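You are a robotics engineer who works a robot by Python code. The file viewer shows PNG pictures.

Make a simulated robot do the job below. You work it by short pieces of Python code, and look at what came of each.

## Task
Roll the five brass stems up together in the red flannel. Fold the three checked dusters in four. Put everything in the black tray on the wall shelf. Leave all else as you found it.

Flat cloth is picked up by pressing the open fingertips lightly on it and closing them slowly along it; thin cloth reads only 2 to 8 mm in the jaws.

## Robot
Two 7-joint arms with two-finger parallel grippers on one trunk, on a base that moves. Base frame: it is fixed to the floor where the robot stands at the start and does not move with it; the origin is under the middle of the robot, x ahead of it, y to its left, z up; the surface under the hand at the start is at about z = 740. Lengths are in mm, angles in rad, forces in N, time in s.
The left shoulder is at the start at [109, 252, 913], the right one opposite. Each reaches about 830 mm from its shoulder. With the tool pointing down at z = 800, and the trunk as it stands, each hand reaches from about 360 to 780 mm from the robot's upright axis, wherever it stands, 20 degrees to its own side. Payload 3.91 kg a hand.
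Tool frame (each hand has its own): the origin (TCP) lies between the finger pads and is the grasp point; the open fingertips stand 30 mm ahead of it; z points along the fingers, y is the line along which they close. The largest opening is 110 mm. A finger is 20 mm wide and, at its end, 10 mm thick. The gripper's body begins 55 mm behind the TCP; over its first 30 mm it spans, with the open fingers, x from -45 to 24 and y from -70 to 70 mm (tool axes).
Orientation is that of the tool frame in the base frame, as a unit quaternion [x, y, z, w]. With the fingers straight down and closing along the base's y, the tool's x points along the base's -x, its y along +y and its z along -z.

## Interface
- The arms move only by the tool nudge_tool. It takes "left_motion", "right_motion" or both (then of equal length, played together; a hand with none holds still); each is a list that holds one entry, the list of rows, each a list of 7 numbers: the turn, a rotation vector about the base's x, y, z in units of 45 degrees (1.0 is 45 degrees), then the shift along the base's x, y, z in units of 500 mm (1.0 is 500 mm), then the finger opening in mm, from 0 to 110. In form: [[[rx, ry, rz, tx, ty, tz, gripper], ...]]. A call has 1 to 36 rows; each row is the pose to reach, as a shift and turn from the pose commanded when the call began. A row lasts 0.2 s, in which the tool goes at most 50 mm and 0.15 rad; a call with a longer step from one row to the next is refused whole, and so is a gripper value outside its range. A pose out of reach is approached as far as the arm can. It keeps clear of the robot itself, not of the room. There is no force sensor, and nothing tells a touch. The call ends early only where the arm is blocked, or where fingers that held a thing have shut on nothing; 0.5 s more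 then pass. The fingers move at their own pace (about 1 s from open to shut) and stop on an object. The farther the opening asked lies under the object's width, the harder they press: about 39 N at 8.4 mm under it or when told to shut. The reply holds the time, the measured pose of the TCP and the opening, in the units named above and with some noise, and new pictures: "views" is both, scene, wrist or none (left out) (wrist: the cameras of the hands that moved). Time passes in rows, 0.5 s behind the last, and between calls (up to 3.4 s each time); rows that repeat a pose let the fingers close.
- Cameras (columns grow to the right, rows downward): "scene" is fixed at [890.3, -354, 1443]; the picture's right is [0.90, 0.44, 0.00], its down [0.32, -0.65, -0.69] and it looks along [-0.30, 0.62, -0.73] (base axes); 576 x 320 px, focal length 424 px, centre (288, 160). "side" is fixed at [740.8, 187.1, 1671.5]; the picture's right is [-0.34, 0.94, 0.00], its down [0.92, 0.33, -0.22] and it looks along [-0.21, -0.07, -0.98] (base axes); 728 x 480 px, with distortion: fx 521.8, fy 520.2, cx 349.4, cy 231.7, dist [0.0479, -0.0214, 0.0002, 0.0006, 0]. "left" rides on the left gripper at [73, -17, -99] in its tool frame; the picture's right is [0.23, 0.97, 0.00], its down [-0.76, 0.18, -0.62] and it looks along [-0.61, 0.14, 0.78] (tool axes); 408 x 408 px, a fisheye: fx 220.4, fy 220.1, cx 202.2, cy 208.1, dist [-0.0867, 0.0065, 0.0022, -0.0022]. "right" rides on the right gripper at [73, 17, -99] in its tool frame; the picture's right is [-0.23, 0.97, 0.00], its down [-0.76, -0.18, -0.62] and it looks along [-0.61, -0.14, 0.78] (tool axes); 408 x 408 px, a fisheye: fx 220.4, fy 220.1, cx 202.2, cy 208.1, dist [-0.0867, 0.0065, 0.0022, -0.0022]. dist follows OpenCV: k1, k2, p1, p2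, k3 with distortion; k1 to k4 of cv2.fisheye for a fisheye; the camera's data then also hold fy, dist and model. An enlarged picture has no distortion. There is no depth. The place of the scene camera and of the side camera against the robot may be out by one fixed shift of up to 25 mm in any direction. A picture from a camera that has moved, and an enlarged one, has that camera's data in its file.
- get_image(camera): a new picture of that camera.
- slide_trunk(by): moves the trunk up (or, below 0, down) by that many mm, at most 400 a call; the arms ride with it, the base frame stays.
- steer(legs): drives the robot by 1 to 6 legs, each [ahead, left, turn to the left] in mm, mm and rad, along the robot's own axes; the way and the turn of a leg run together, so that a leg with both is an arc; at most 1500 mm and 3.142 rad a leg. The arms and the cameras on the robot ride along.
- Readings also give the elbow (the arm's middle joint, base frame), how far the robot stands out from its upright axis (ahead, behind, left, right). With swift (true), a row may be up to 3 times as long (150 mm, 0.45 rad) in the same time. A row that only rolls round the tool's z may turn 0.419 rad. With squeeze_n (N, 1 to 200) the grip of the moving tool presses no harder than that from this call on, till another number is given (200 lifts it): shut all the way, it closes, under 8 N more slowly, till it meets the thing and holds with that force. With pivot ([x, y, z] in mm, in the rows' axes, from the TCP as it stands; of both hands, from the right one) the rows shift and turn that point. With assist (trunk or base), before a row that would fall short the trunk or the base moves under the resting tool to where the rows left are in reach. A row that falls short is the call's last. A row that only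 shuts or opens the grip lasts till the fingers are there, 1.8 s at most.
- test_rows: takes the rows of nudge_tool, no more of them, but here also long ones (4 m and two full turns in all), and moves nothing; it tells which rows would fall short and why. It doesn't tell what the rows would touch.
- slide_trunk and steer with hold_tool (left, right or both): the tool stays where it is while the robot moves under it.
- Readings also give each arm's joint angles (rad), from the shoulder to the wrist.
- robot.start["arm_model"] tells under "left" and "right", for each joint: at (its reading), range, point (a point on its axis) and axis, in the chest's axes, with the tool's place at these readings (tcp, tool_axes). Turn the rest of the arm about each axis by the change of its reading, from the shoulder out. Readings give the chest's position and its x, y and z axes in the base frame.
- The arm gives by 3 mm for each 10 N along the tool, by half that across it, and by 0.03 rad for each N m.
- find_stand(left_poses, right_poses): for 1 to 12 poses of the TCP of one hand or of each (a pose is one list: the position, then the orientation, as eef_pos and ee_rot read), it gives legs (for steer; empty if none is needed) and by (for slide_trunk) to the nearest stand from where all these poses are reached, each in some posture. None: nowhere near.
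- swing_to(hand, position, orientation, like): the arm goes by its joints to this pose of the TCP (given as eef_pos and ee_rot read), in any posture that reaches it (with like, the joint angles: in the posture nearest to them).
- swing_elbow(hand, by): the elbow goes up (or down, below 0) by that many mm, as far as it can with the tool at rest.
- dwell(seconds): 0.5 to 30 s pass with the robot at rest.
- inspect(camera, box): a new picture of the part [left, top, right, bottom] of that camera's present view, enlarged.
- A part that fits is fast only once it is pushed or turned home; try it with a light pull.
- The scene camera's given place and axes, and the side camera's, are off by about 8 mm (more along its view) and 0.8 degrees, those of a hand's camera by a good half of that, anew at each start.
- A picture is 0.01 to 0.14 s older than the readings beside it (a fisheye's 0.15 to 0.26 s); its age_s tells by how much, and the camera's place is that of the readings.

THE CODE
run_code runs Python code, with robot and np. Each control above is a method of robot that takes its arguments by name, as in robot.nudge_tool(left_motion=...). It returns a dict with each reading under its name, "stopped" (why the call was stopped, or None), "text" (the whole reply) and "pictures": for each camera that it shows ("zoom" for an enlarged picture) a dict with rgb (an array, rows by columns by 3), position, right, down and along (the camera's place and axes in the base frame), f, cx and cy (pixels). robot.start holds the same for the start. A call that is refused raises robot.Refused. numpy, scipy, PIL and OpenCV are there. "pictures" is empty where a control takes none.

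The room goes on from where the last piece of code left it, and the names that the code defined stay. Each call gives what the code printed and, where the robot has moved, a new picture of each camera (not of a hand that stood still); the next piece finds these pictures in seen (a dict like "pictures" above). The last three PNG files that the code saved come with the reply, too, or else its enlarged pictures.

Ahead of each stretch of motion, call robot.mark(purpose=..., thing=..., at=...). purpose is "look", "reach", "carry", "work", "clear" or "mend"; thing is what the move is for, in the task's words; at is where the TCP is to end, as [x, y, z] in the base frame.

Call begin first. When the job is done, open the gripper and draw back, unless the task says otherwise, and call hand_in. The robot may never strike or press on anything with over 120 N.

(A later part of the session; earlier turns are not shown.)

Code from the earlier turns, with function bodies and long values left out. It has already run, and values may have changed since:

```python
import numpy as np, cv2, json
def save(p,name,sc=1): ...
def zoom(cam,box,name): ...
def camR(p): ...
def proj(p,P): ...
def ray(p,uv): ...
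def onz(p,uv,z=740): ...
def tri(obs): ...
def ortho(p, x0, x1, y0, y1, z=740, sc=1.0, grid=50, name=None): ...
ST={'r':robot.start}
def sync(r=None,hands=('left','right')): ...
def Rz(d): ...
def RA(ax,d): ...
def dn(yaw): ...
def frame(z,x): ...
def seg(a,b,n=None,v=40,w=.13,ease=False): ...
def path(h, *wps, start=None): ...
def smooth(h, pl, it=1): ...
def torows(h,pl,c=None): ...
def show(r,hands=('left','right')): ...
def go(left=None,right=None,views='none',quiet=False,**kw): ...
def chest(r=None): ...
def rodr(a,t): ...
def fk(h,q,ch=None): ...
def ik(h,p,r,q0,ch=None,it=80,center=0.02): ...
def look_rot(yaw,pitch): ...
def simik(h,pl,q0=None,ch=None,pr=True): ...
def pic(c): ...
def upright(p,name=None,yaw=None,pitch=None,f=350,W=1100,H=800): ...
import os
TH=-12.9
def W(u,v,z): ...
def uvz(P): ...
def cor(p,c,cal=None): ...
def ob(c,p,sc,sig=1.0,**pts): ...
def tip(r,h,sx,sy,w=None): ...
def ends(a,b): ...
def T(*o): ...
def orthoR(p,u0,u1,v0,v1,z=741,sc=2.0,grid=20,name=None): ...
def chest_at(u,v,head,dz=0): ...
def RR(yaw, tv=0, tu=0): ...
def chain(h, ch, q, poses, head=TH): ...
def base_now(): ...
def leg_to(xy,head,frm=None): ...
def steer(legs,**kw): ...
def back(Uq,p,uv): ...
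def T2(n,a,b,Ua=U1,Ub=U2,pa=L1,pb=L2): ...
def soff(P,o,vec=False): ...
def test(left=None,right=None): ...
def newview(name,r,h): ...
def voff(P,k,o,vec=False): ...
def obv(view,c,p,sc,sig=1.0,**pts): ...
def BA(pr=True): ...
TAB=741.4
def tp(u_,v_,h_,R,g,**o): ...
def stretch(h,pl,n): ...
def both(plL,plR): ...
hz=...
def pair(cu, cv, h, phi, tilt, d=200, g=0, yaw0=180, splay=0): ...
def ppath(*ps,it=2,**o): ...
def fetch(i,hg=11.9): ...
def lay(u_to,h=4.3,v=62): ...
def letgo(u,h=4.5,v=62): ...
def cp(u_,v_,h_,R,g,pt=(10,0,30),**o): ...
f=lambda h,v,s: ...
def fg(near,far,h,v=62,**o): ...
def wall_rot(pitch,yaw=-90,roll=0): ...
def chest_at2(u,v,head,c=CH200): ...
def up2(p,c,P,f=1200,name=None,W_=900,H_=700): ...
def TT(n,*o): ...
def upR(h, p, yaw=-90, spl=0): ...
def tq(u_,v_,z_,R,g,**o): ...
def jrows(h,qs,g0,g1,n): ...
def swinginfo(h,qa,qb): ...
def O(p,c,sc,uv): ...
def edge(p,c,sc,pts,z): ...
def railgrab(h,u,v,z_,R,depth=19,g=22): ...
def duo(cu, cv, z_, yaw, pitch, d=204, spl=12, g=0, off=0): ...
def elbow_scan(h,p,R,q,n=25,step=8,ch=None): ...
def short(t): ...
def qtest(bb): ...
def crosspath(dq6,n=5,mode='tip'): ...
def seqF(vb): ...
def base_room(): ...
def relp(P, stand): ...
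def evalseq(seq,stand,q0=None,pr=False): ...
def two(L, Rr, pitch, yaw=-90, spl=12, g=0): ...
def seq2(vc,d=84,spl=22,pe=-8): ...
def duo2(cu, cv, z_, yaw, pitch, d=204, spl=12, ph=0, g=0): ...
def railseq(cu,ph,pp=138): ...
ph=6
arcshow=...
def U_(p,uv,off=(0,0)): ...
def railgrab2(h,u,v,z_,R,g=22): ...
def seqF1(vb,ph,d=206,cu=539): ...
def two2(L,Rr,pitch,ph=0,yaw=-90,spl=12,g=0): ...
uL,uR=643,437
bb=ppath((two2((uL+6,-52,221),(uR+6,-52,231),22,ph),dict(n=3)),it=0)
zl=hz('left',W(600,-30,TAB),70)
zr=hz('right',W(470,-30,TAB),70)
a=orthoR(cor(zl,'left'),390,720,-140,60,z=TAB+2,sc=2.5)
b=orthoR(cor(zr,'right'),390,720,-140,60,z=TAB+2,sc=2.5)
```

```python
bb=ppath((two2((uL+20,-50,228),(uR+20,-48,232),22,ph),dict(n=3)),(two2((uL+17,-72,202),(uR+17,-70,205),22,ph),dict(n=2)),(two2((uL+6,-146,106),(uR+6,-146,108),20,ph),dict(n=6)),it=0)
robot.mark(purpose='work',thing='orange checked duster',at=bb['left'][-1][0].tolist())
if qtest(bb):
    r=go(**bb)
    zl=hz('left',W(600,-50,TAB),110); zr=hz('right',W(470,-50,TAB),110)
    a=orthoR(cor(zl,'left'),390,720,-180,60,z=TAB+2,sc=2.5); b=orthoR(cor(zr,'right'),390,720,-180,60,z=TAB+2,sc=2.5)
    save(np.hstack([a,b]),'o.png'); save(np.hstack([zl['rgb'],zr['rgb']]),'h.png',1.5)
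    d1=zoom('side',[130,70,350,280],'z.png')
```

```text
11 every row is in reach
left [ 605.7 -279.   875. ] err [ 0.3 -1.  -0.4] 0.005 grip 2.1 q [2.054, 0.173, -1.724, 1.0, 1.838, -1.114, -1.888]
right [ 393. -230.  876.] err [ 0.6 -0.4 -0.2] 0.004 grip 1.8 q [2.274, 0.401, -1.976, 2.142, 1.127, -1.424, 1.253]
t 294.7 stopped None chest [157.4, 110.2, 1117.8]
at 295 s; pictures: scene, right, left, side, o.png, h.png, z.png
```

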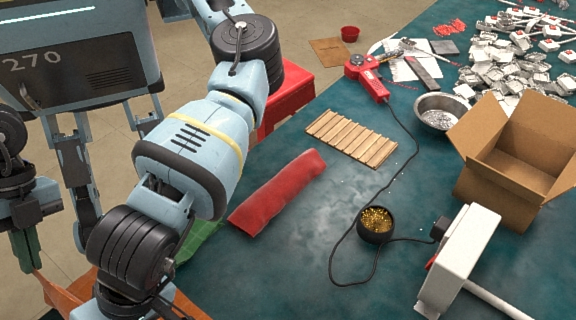

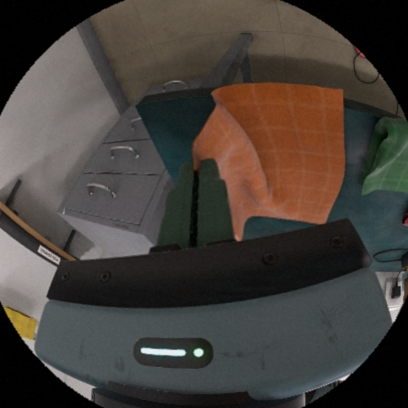

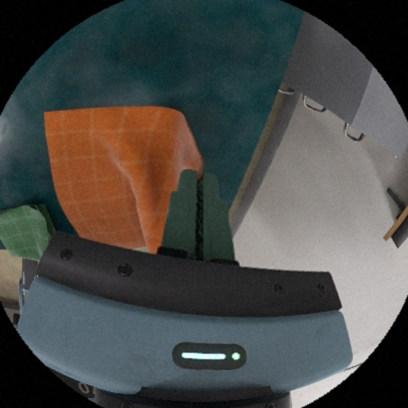

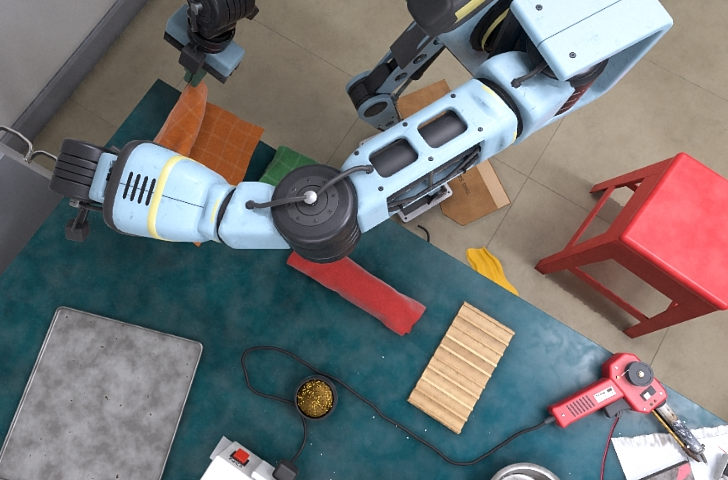

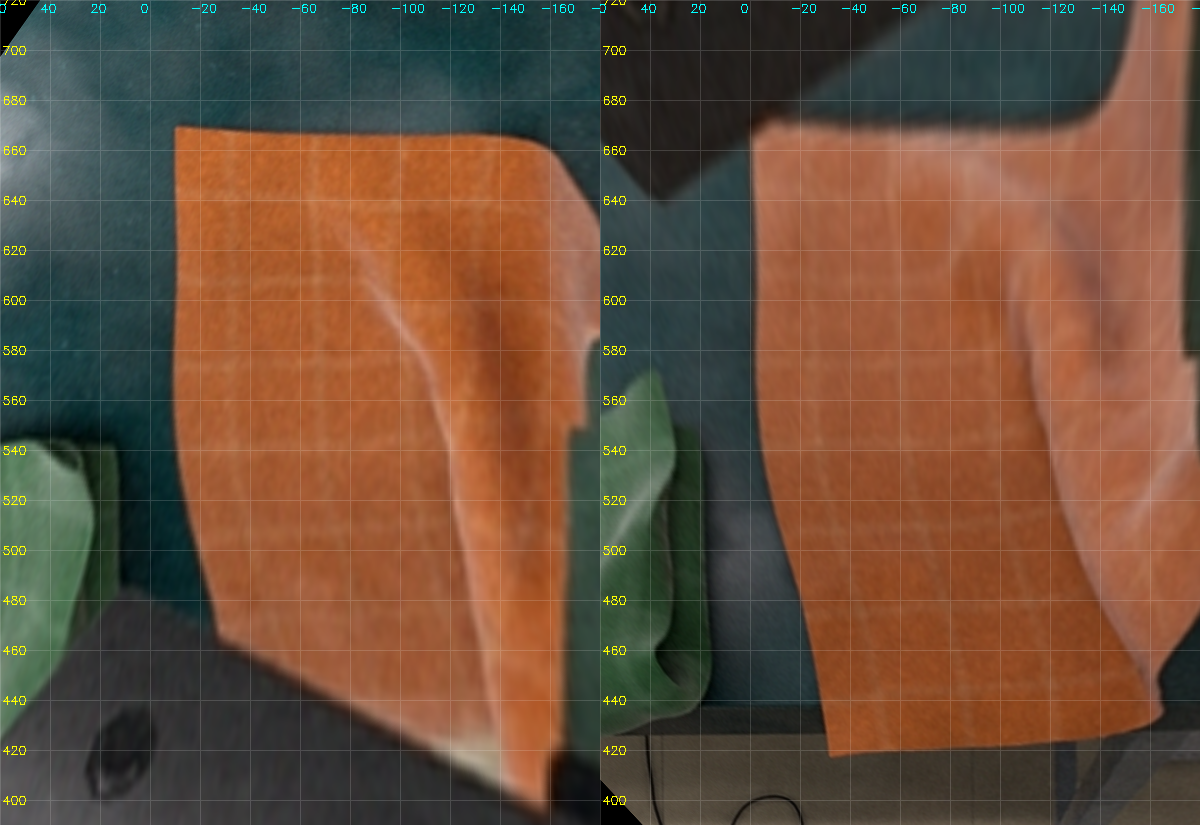

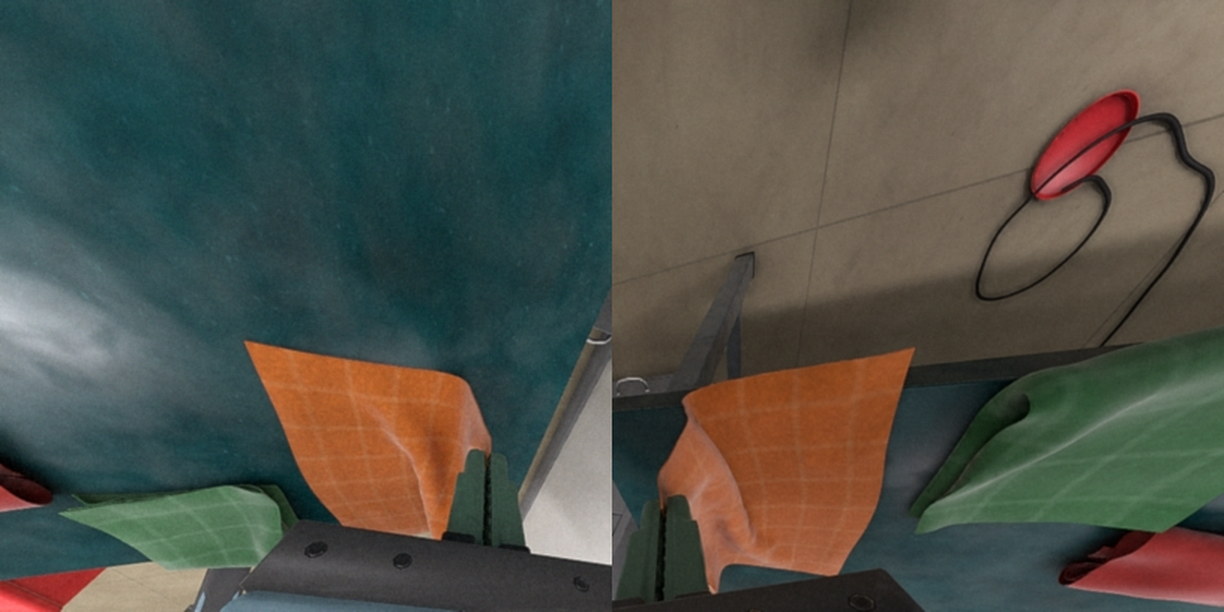

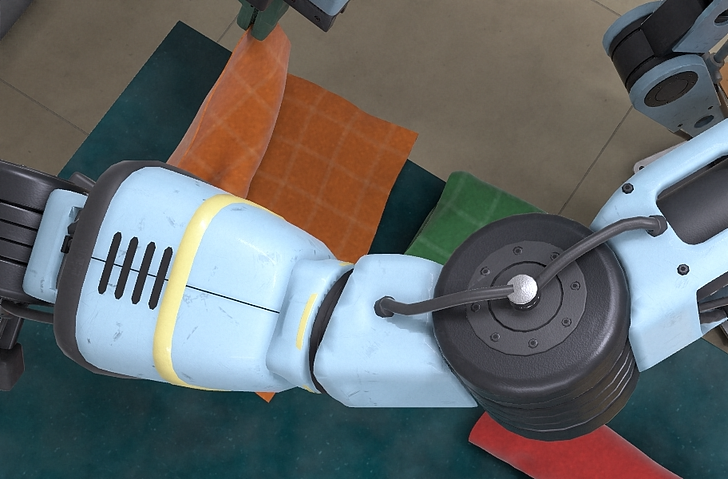

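```python
uL,uR=649,443.5
bb=ppath(two2((uL,-174,106),(uR,-190,106),20,ph),two2((uL,-160,104),(uR,-176,104),21,ph),two2((uL,-112,92),(uR,-128,92),24,ph),two2((uL,-66,56),(uR,-82,56),27,ph),two2((uL,-37,22),(uR,-53,21),29,ph),v=18,it=1)
if qtest(bb):
    r=go(**bb)
    zl=hz('left',W(620,-60,TAB),110); zr=hz('right',W(460,-70,TAB),110)
    a=orthoR(cor(zl,'left'),390,720,-190,50,z=TAB+2,sc=2.5); b=orthoR(cor(zr,'right'),390,720,-190,50,z=TAB+2,sc=2.5)
    save(np.hstack([a,b]),'o.png')
    d1=zoom('side',[130,70,350,280],'z.png')
    s2=zoom('scene',[40,200,240,320],'zs.png'); save(s2,'zs.png',1.5)
```

```text
14 every row is in reach
left [ 630.5 -168.9  789. ] err [-0.1 -1.3 -0.5] 0.007 grip 2.1 q [1.902, 0.574, -1.773, 1.436, 1.724, -0.796, -1.906]
right [ 415.  -135.4  787.1] err [ 0.5 -0.3 -0.3] 0.003 grip 1.8 q [2.047, -0.01, -2.072, 1.934, 0.997, -1.6, 1.492]
t 298.2 stopped None chest [157.0, 110.1, 1119.6]
at 298 s; pictures: scene, right, left, side, o.png, z.png, zs.png
```

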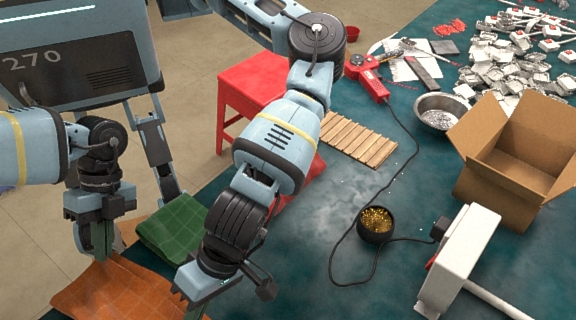

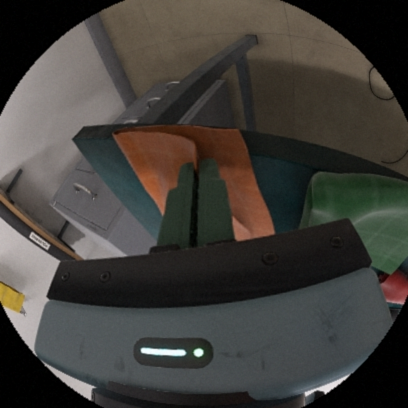

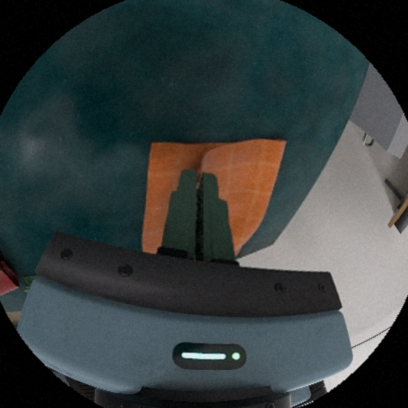

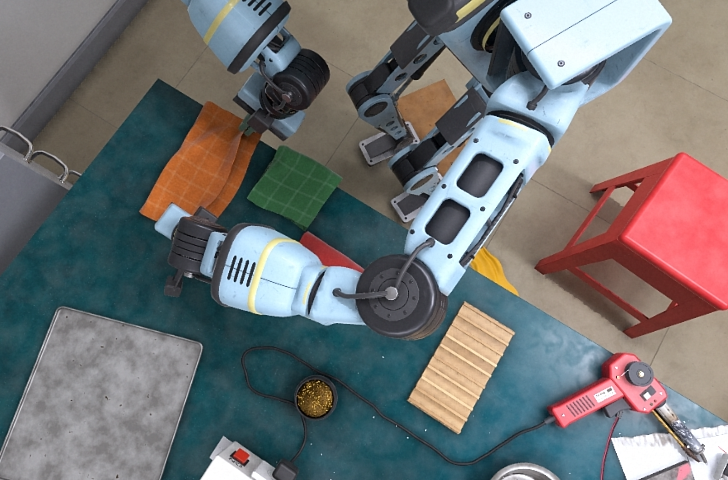

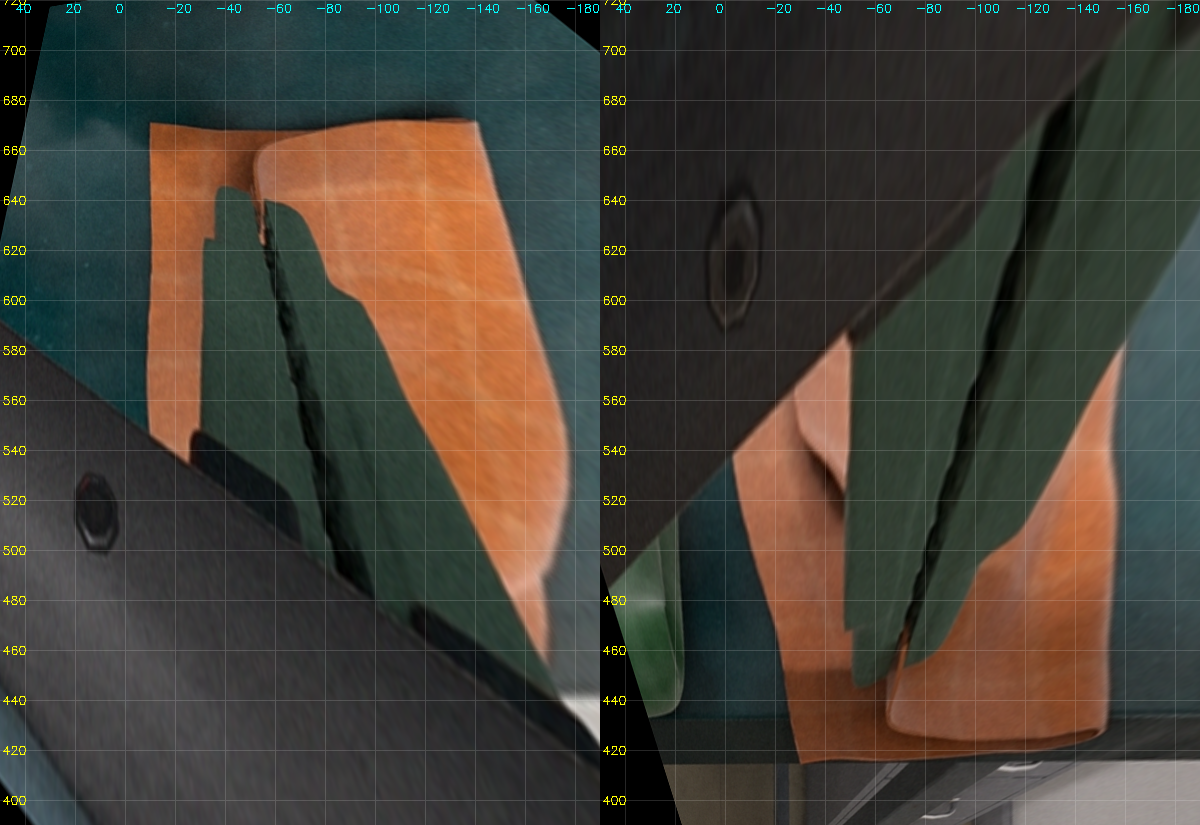

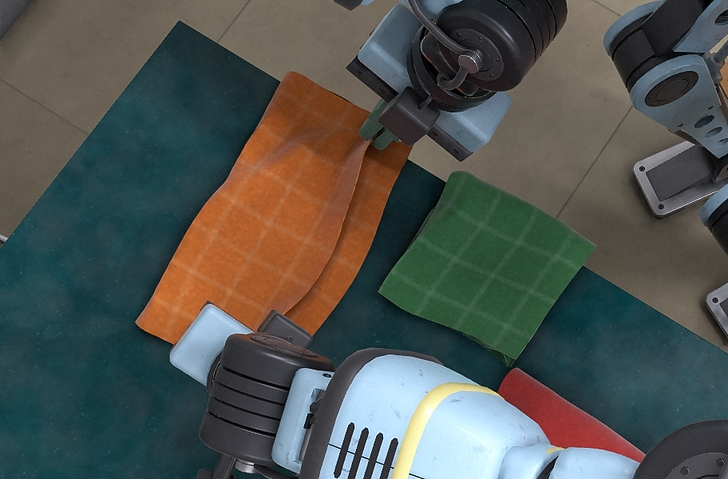

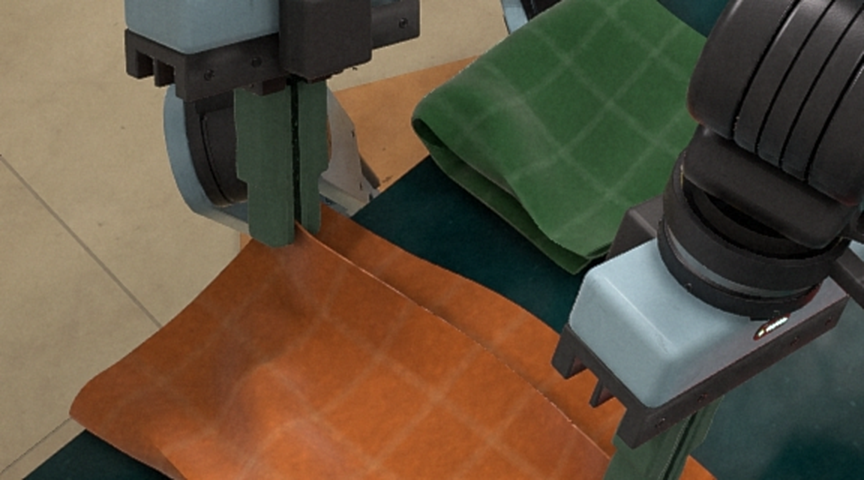

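```python
uL,uR=647.5,441.5
b1=ppath((two2((uL,-29,17),(uR,-44,15),30,ph),dict(n=2)),(two2((uL,-28,17.5),(uR,-43,15.5),30,ph,g=18),dict(n=2)),(two2((uL,-27,18),(uR,-42,16),30,ph,g=18),dict(n=1)),it=0)
r=go(**b1)
b2=ppath((two2((uL,-4,28),(uR-1,-21,28),30,ph,g=18),dict(n=3)),(two2((uL,0,70),(uR-2,-15,70),30,ph,g=22),dict(n=2)),(two2((uL-10,-10,130),(uR-2,-25,130),34,ph,g=22),dict(n=2)),it=1)
robot.mark(purpose='clear',thing='orange checked duster',at=b2['left'][-1][0].tolist())
if qtest(b2): r=go(**b2)
zl=hz('left',W(600,-80,TAB),90); zr=hz('right',W(480,-80,TAB),90)
a=orthoR(cor(zl,'left'),390,720,-190,50,z=TAB+4,sc=2.5); b=orthoR(cor(zr,'right'),390,720,-190,50,z=TAB+4,sc=2.5)
save(np.hstack([a,b]),'o.png')
d1=zoom('side',[120,70,320,260],'z.png')
s2=zoom('scene',[40,200,240,320],'zs.png'); save(s2,'zs.png',1.5)
```

```text
left [ 632.  -158.8  784.9] err [ 0.5 -1.8 -0.3] 0.002 grip 18.3 q [1.901, 0.609, -1.792, 1.473, 1.724, -0.754, -1.915]
right [ 414.8 -123.9  782.1] err [-0.3 -0.4 -0. ] 0.006 grip 17.7 q [2.04, -0.058, -2.087, 1.913, 1.005, -1.613, 1.52]
t 299.7 stopped None chest [157.2, 110.3, 1119.5]
7 every row is in reach
left [ 626.5 -137.9  895.9] err [ 0.5 -1.4 -0.2] 0.005 grip 22.5 q [2.077, 0.759, -1.735, 1.702, 1.778, -0.845, -1.822]
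right [ 417.1 -105.4  895. ] err [-0.3 -0.5 -0.1] 0.004 grip 20.7 q [2.279, -0.098, -1.908, 1.995, 1.283, -1.738, 1.484]
t 301.6 stopped None chest [157.3, 109.8, 1118.8]
at 302 s; pictures: scene, right, left, side, o.png, z.png, zs.png
```

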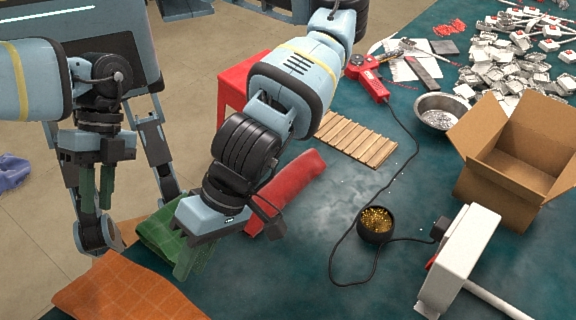

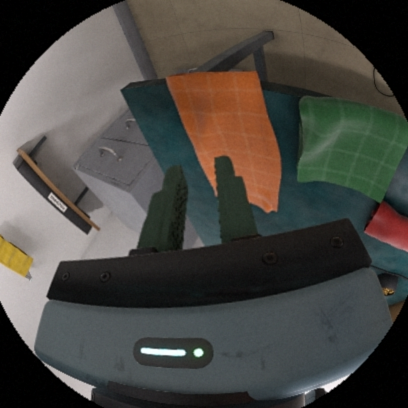

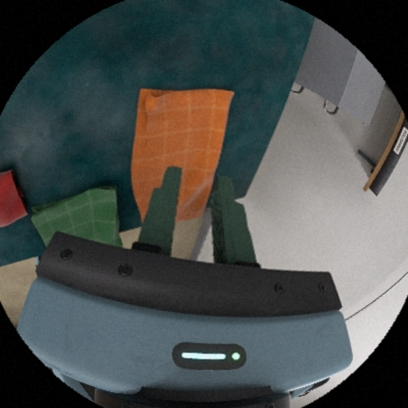

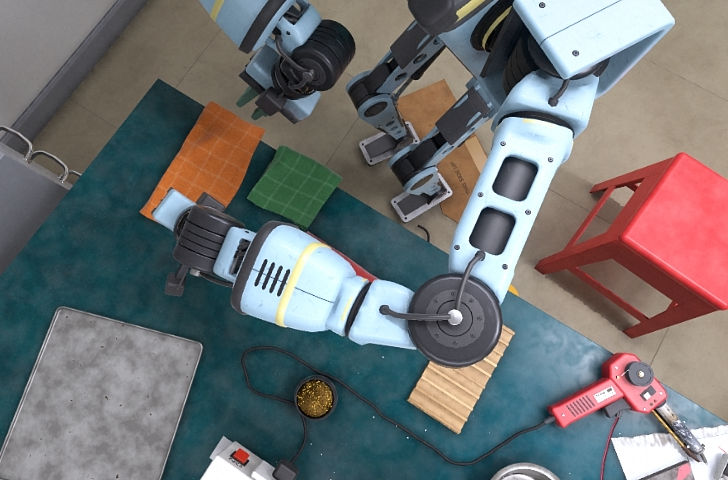

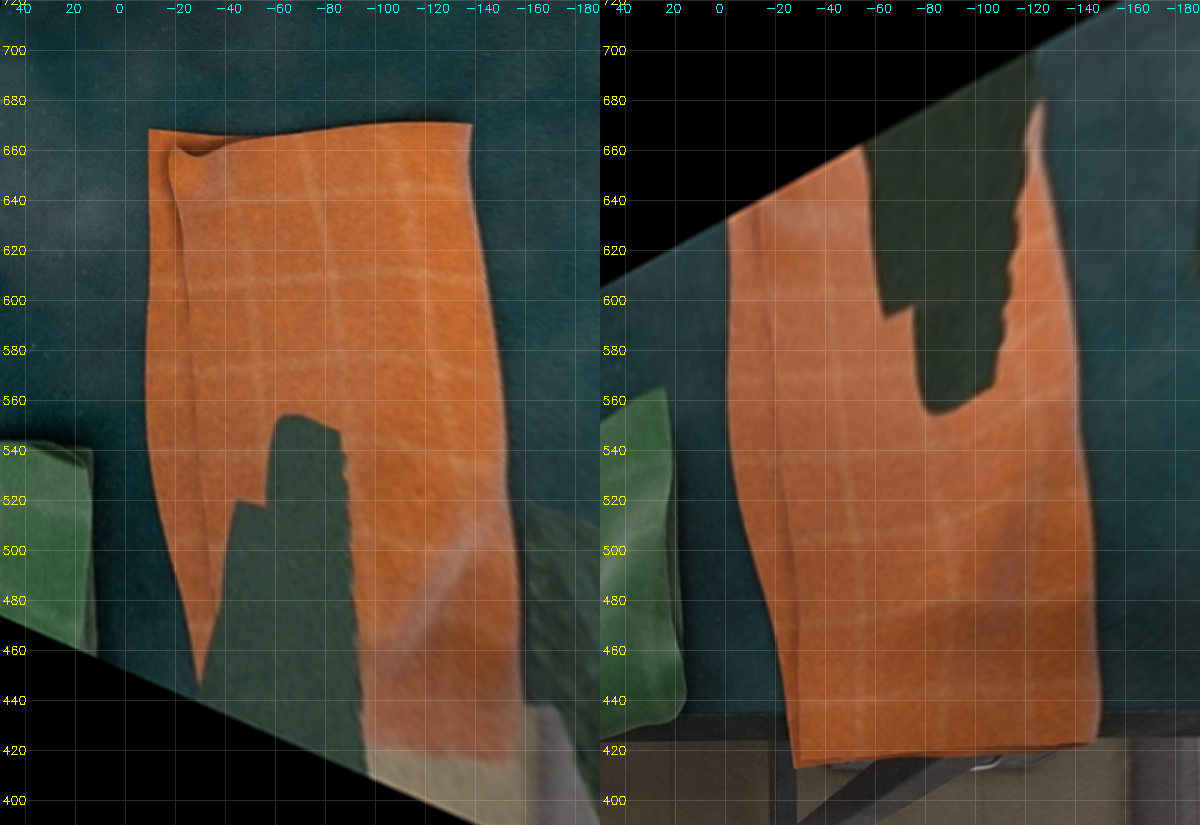

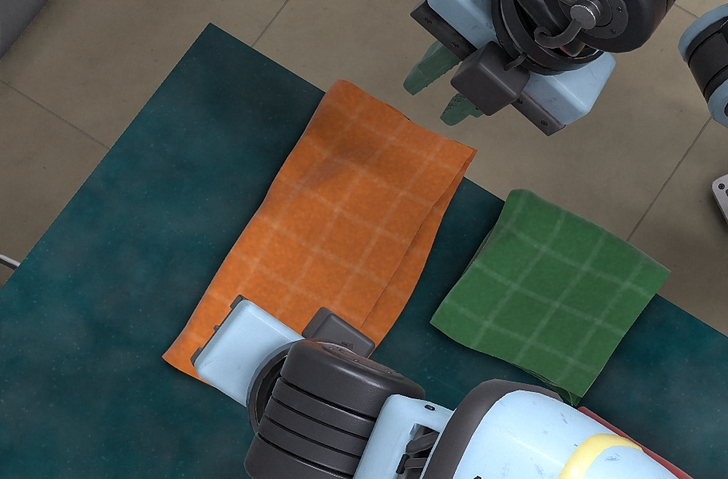

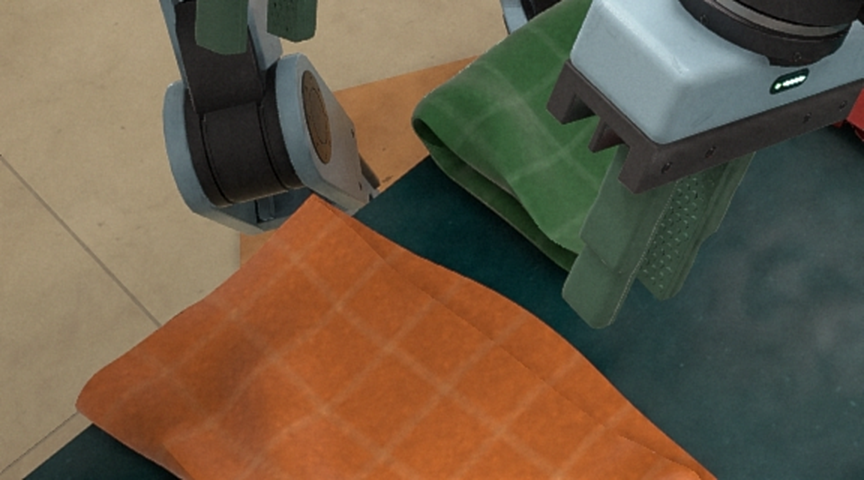

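```python
robot.mark(purpose='reach',thing='orange checked duster',at=W(365,-90,TAB).tolist())
lg=leg_to(W(-75,-76,0),TH); arcshow(lg); print(uvz(ST['r']['left_elbow']).round(),uvz(ST['r']['right_elbow']).round())
r=steer([lg])
k=dict(d=84,spl=22); vc=-91
bb=ppath(duo(392,-55,TAB+70,-26,62,d=160,spl=17,g=42),duo(390,vc,TAB-1,0,90,g=54,**k),v=35,w=.13,it=3)
for h in bb: print(h,[ (uvz(p+R.apply([0,0,30]))-[0,0,TAB]).round().astype(int).tolist() for p,R,g in bb[h]])
if qtest(bb):
    r=go(**bb)
    zl=hz('left',W(425,vc+25,TAB-5),75); zr=hz('right',W(425,vc-25,TAB-5),75)
    a=up2(zl,'left',W(425,vc+25,TAB-5),f=700,W_=600,H_=500); b=up2(zr,'right',W(425,vc-25,TAB-5),f=700,W_=600,H_=500)
    save(np.hstack([a['rgb'],b['rgb']]),'h.png')
    d2=zoom('side',[120,50,330,260],'z.png')
    orthoR(cor(d2,'side'),350,700,-290,60,z=TAB,sc=2.6,name='o.png');
```

```text
[ 85. 167.] -29 [[641.0, 5.0], [430.0, -10.0], [596.0, 408.0], [334.0, -191.0]]
[ 43. 126.] -23 [[613.0, 21.0], [405.0, -15.0], [528.0, 417.0], [327.0, -205.0]]
[ 6. 80.] -17 [[584.0, 33.0], [380.0, -24.0], [459.0, 419.0], [322.0, -220.0]]
[-26.  31.] -12 [[554.0, 43.0], [356.0, -35.0], [390.0, 414.0], [319.0, -236.0]]
[-53. -21.] -6 [[522.0, 49.0], [334.0, -48.0], [322.0, 402.0], [317.0, -252.0]]
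[-75. -76.] 0 [[490.0, 52.0], [313.0, -63.0], [256.0, 383.0], [316.0, -268.0]]
[ 596.  408. 1104.] [ 334. -191. 1165.]
base [-74.7 -76.2   0. ] room head -0.0 stopped None [630.0, 300.0, 530.0, 310.0]
left [491.5  56.1 895.4] 22.5
right [314.7 -59.8 894.8] 20.7
left [[485, 35, 119], [474, 31, 109], [462, 27, 99], [451, 23, 89], [440, 19, 79], [430, 13, 69], [422, 4, 58], [416, -6, 46], [410, -17, 34], [403, -28, 22], [397, -38, 11], [390, -49, -1]]
right [[335, -79, 120], [340, -90, 110], [345, -99, 100], [349, -109, 90], [353, -117, 80], [358, -124, 69], [364, -127, 58], [370, -129, 46], [375, -130, 35], [381, -131, 23], [385, -132, 11], [390, -133, -1]]
12 every row is in reach
left [ 343.7 -117.4  740.5] err [-0.9  0.3  0.1] 0.005 grip 54.3 q [0.541, 0.417, -1.007, 1.827, -1.433, -0.635, 0.14]
right [ 320.2 -221.9  740.3] err [-0.6 -0.4 -0.1] 0.005 grip 53.7 q [1.716, 0.248, -2.559, 1.866, -0.737, -1.754, 0.778]
t 307.6 stopped None chest [-39.2, -68.5, 1118.6]
at 308 s; pictures: scene, right, left, side, h.png, z.png, o.png
```

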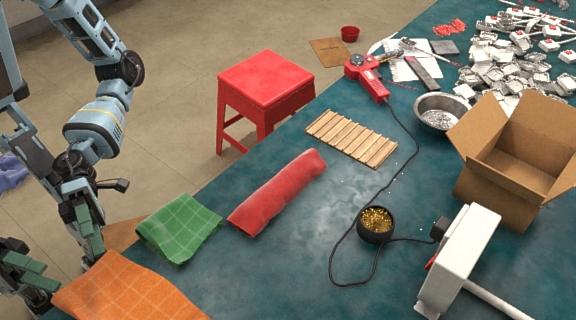

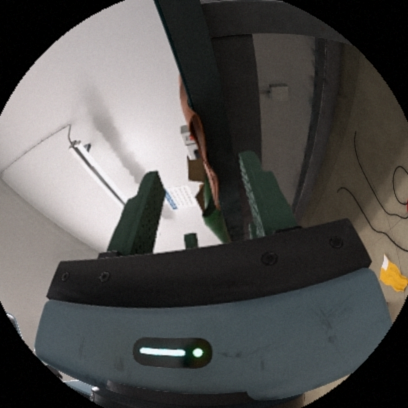

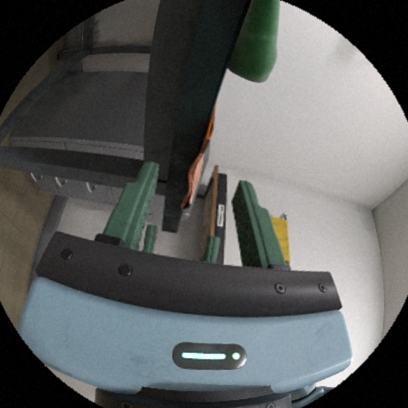

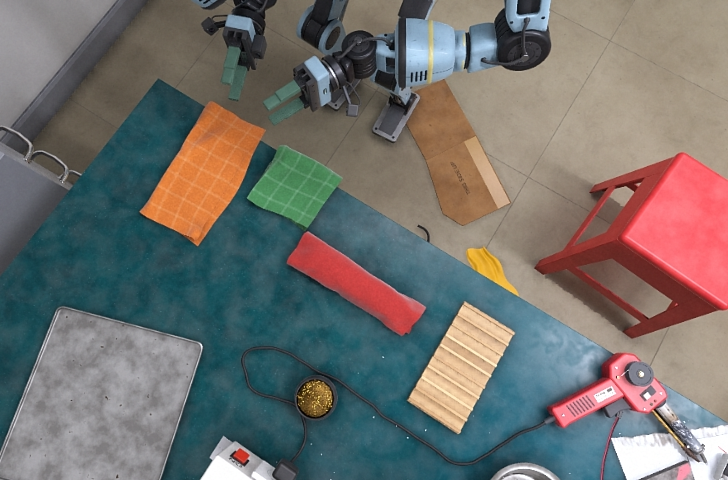

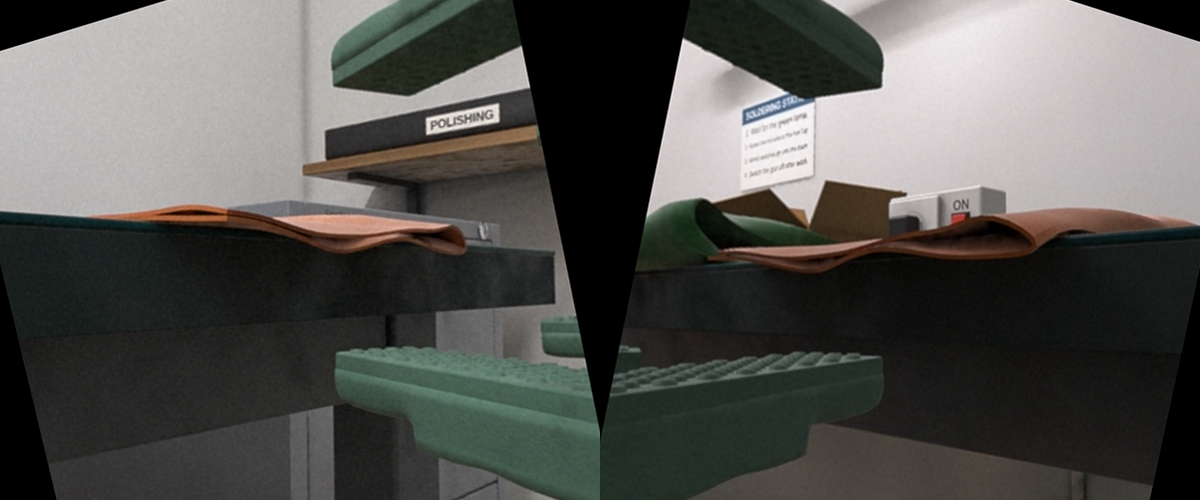

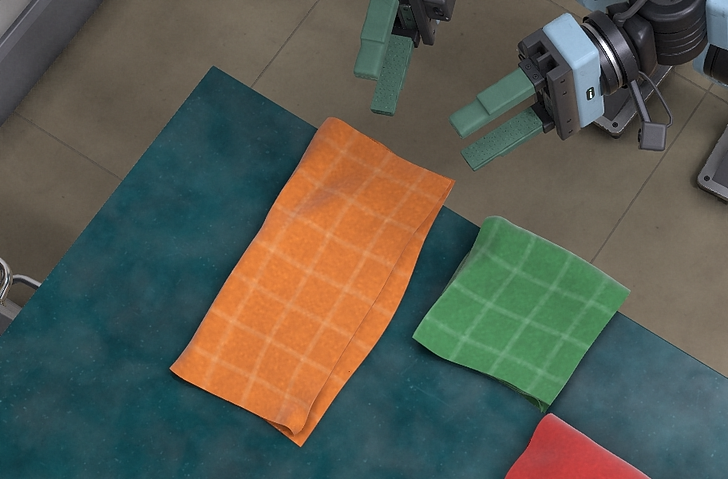

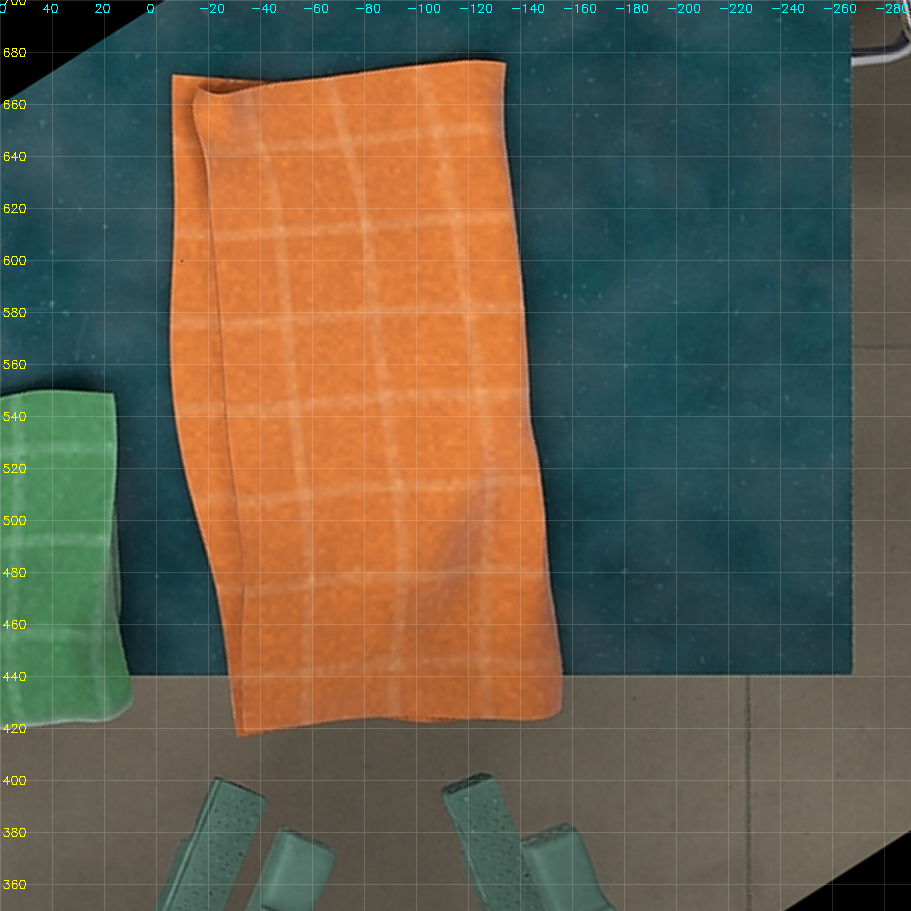

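```python
vc=-92
bb=ppath((duo(426,vc,TAB-1,0,90,g=46,**k),dict(n=2)),(duo(435.5,vc,TAB,0,90,g=36,**k),dict(n=1)),(duo(436,vc,TAB+3,0,90,g=0,**k),dict(n=4)),(duo(436,vc,TAB+3.5,0,90,g=0,**k),dict(n=1)),it=0)
robot.mark(purpose='reach',thing='orange checked duster',at=bb['left'][-1][0].tolist())
r=go(**bb)
zl=hz('left',W(430,vc+35,TAB+3),60); zr=hz('right',W(430,vc-35,TAB+3),60)
a=up2(zl,'left',W(430,vc+35,TAB+3),f=800,W_=600,H_=400); b=up2(zr,'right',W(430,vc-35,TAB+3),f=800,W_=600,H_=400)
save(np.hstack([a['rgb'],b['rgb']]),'h.png')
d2=zoom('side',[160,60,320,200],'z.png')
print(r['left_grip_width'],r['right_grip_width'])
if min(r['left_grip_width'],r['right_grip_width'])>2.0:
    bb=ppath(duo(417,vc+8,TAB+16,0,83,**k),duo(386,vc+24,TAB+46,0,68,**k),duo(354,vc+36,TAB+98,0,44,**k),v=22,w=.1,it=1)
    robot.mark(purpose='work',thing='orange checked duster',at=bb['left'][-1][0].tolist())
    if qtest(bb): r=go(**bb)
    d2=zoom('side',[140,50,330,240],'z2.png'); os.remove('z2.png')
    orthoR(cor(d2,'side'),340,620,-200,60,z=TAB+4,sc=2.8,name='o.png');
```

```text
left [ 388.5 -128.9  744.6] err [-0.7  0.  -0.3] 0.003 grip 2.7 q [0.634, 0.377, -0.974, 1.742, -1.368, -0.585, 0.134]
right [ 365.  -233.4  745. ] err [-0.5 -0.7  0.1] 0.006 grip 2.7 q [1.6, 0.435, -2.264, 1.787, -0.883, -1.456, 0.66]
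t 320.4 stopped None chest [-39.2, -68.7, 1118.6]
2.7 2.7
10 every row is in reach
left [324.9 -76.8 859.5] err [-0.7  0.6  0.1] 0.004 grip 2.7 q [0.899, 0.541, -0.902, 2.456, 0.211, -1.477, -0.543]
right [ 301.1 -181.3  859.9] err [-0.7 -0.1  0.5] 0.003 grip 2.7 q [1.871, 0.55, -1.869, 2.398, 0.295, -1.337, 0.347]
t 323.4 stopped None chest [-39.4, -68.7, 1119.6]
at 323 s; pictures: scene, right, left, side, h.png, z.png, o.png
```

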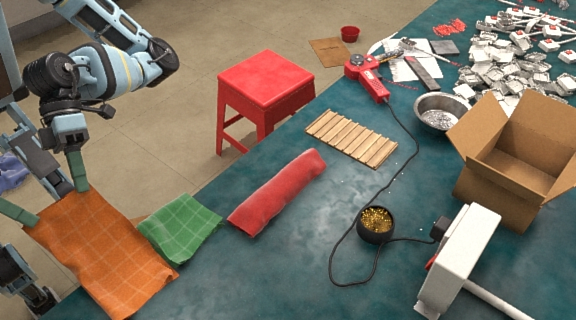

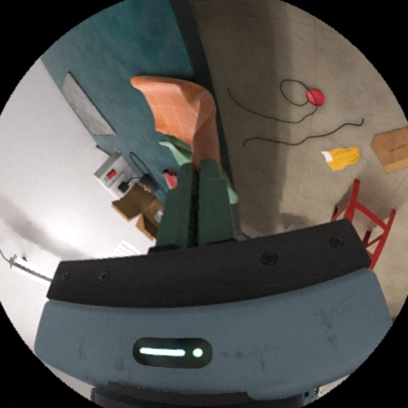

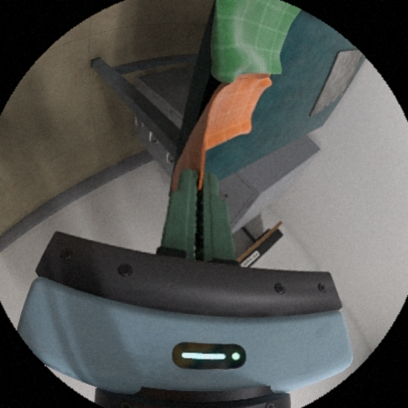

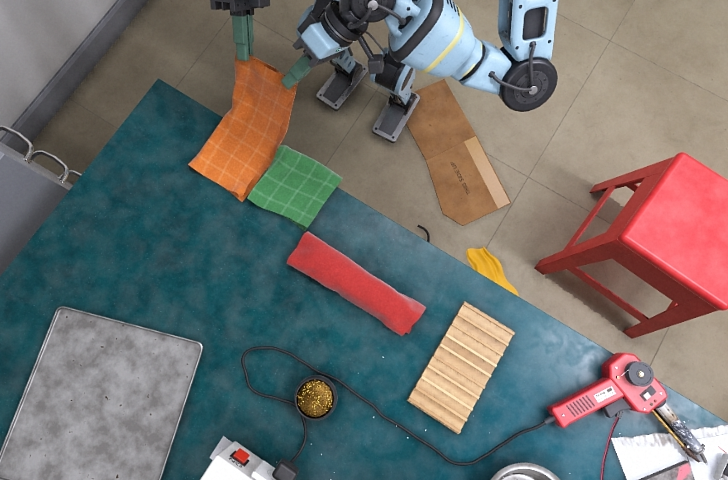

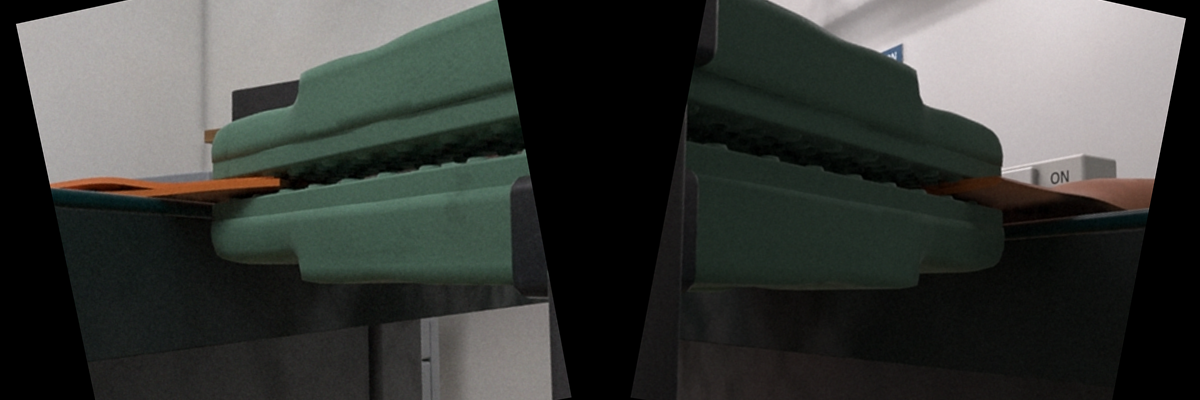

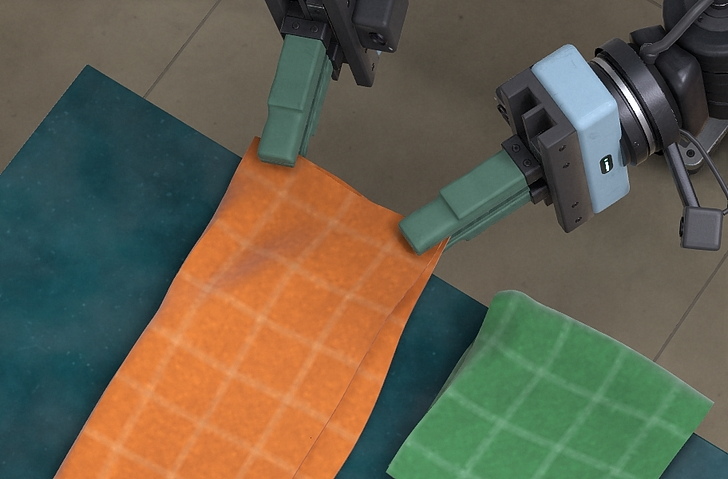

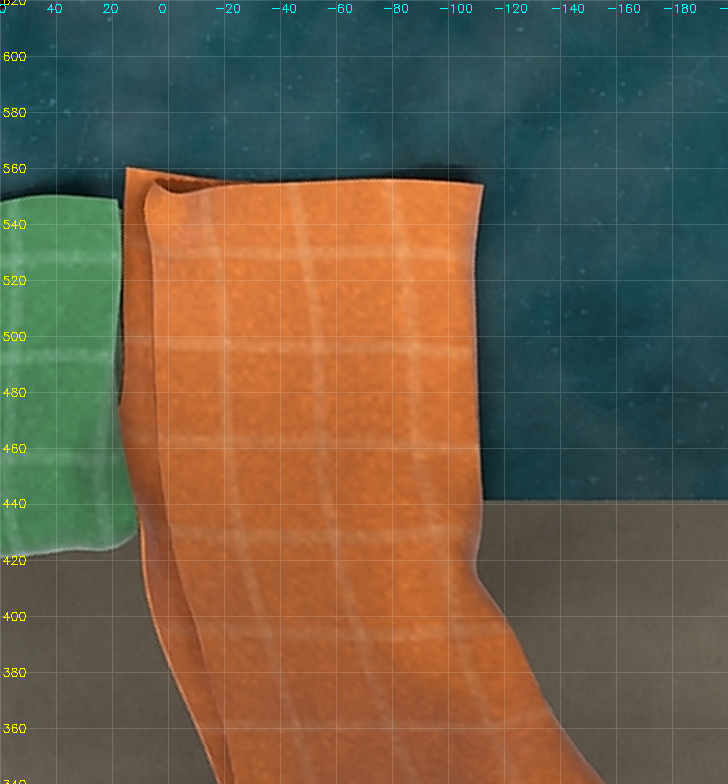

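```python
bb=ppath(duo(348,-72,TAB+113,0,39,**k),duo(385,-66,TAB+116,0,24,**k),duo(445,-60,TAB+90,0,8,**k),duo(500,-55,TAB+42,0,-5,**k),v=22,w=.1,it=1)
if qtest(bb):
    r=go(**bb)
    d2=zoom('side',[160,70,330,240],'z.png')
    zl=hz('left',W(500,-20,TAB+5),100); zr=hz('right',W(500,-90,TAB+5),100)
    a=orthoR(cor(zl,'left'),390,600,-150,50,z=TAB+4,sc=3); b=orthoR(cor(zr,'right'),390,600,-150,50,z=TAB+4,sc=3)
    save(np.hstack([a,b]),'o.png')
    s2=zoom('scene',[50,200,210,320],'zs.png'); save(s2,'zs.png',1.5)
```

```text
13 every row is in reach
left [ 488.9 -114.   811.5] err [-0.5 -0.1  0.4] 0.005 grip 2.7 q [1.368, 0.187, -0.668, 1.286, 1.005, -1.733, -0.867]
right [ 464.5 -217.8  810.8] err [-1.1 -0.1 -0.3] 0.005 grip 2.7 q [1.895, 0.328, -1.656, 1.243, 1.775, -1.129, -0.721]
t 326.5 stopped None chest [-39.3, -68.7, 1119.1]
at 327 s; pictures: scene, right, left, side, z.png, o.png, zs.png
```

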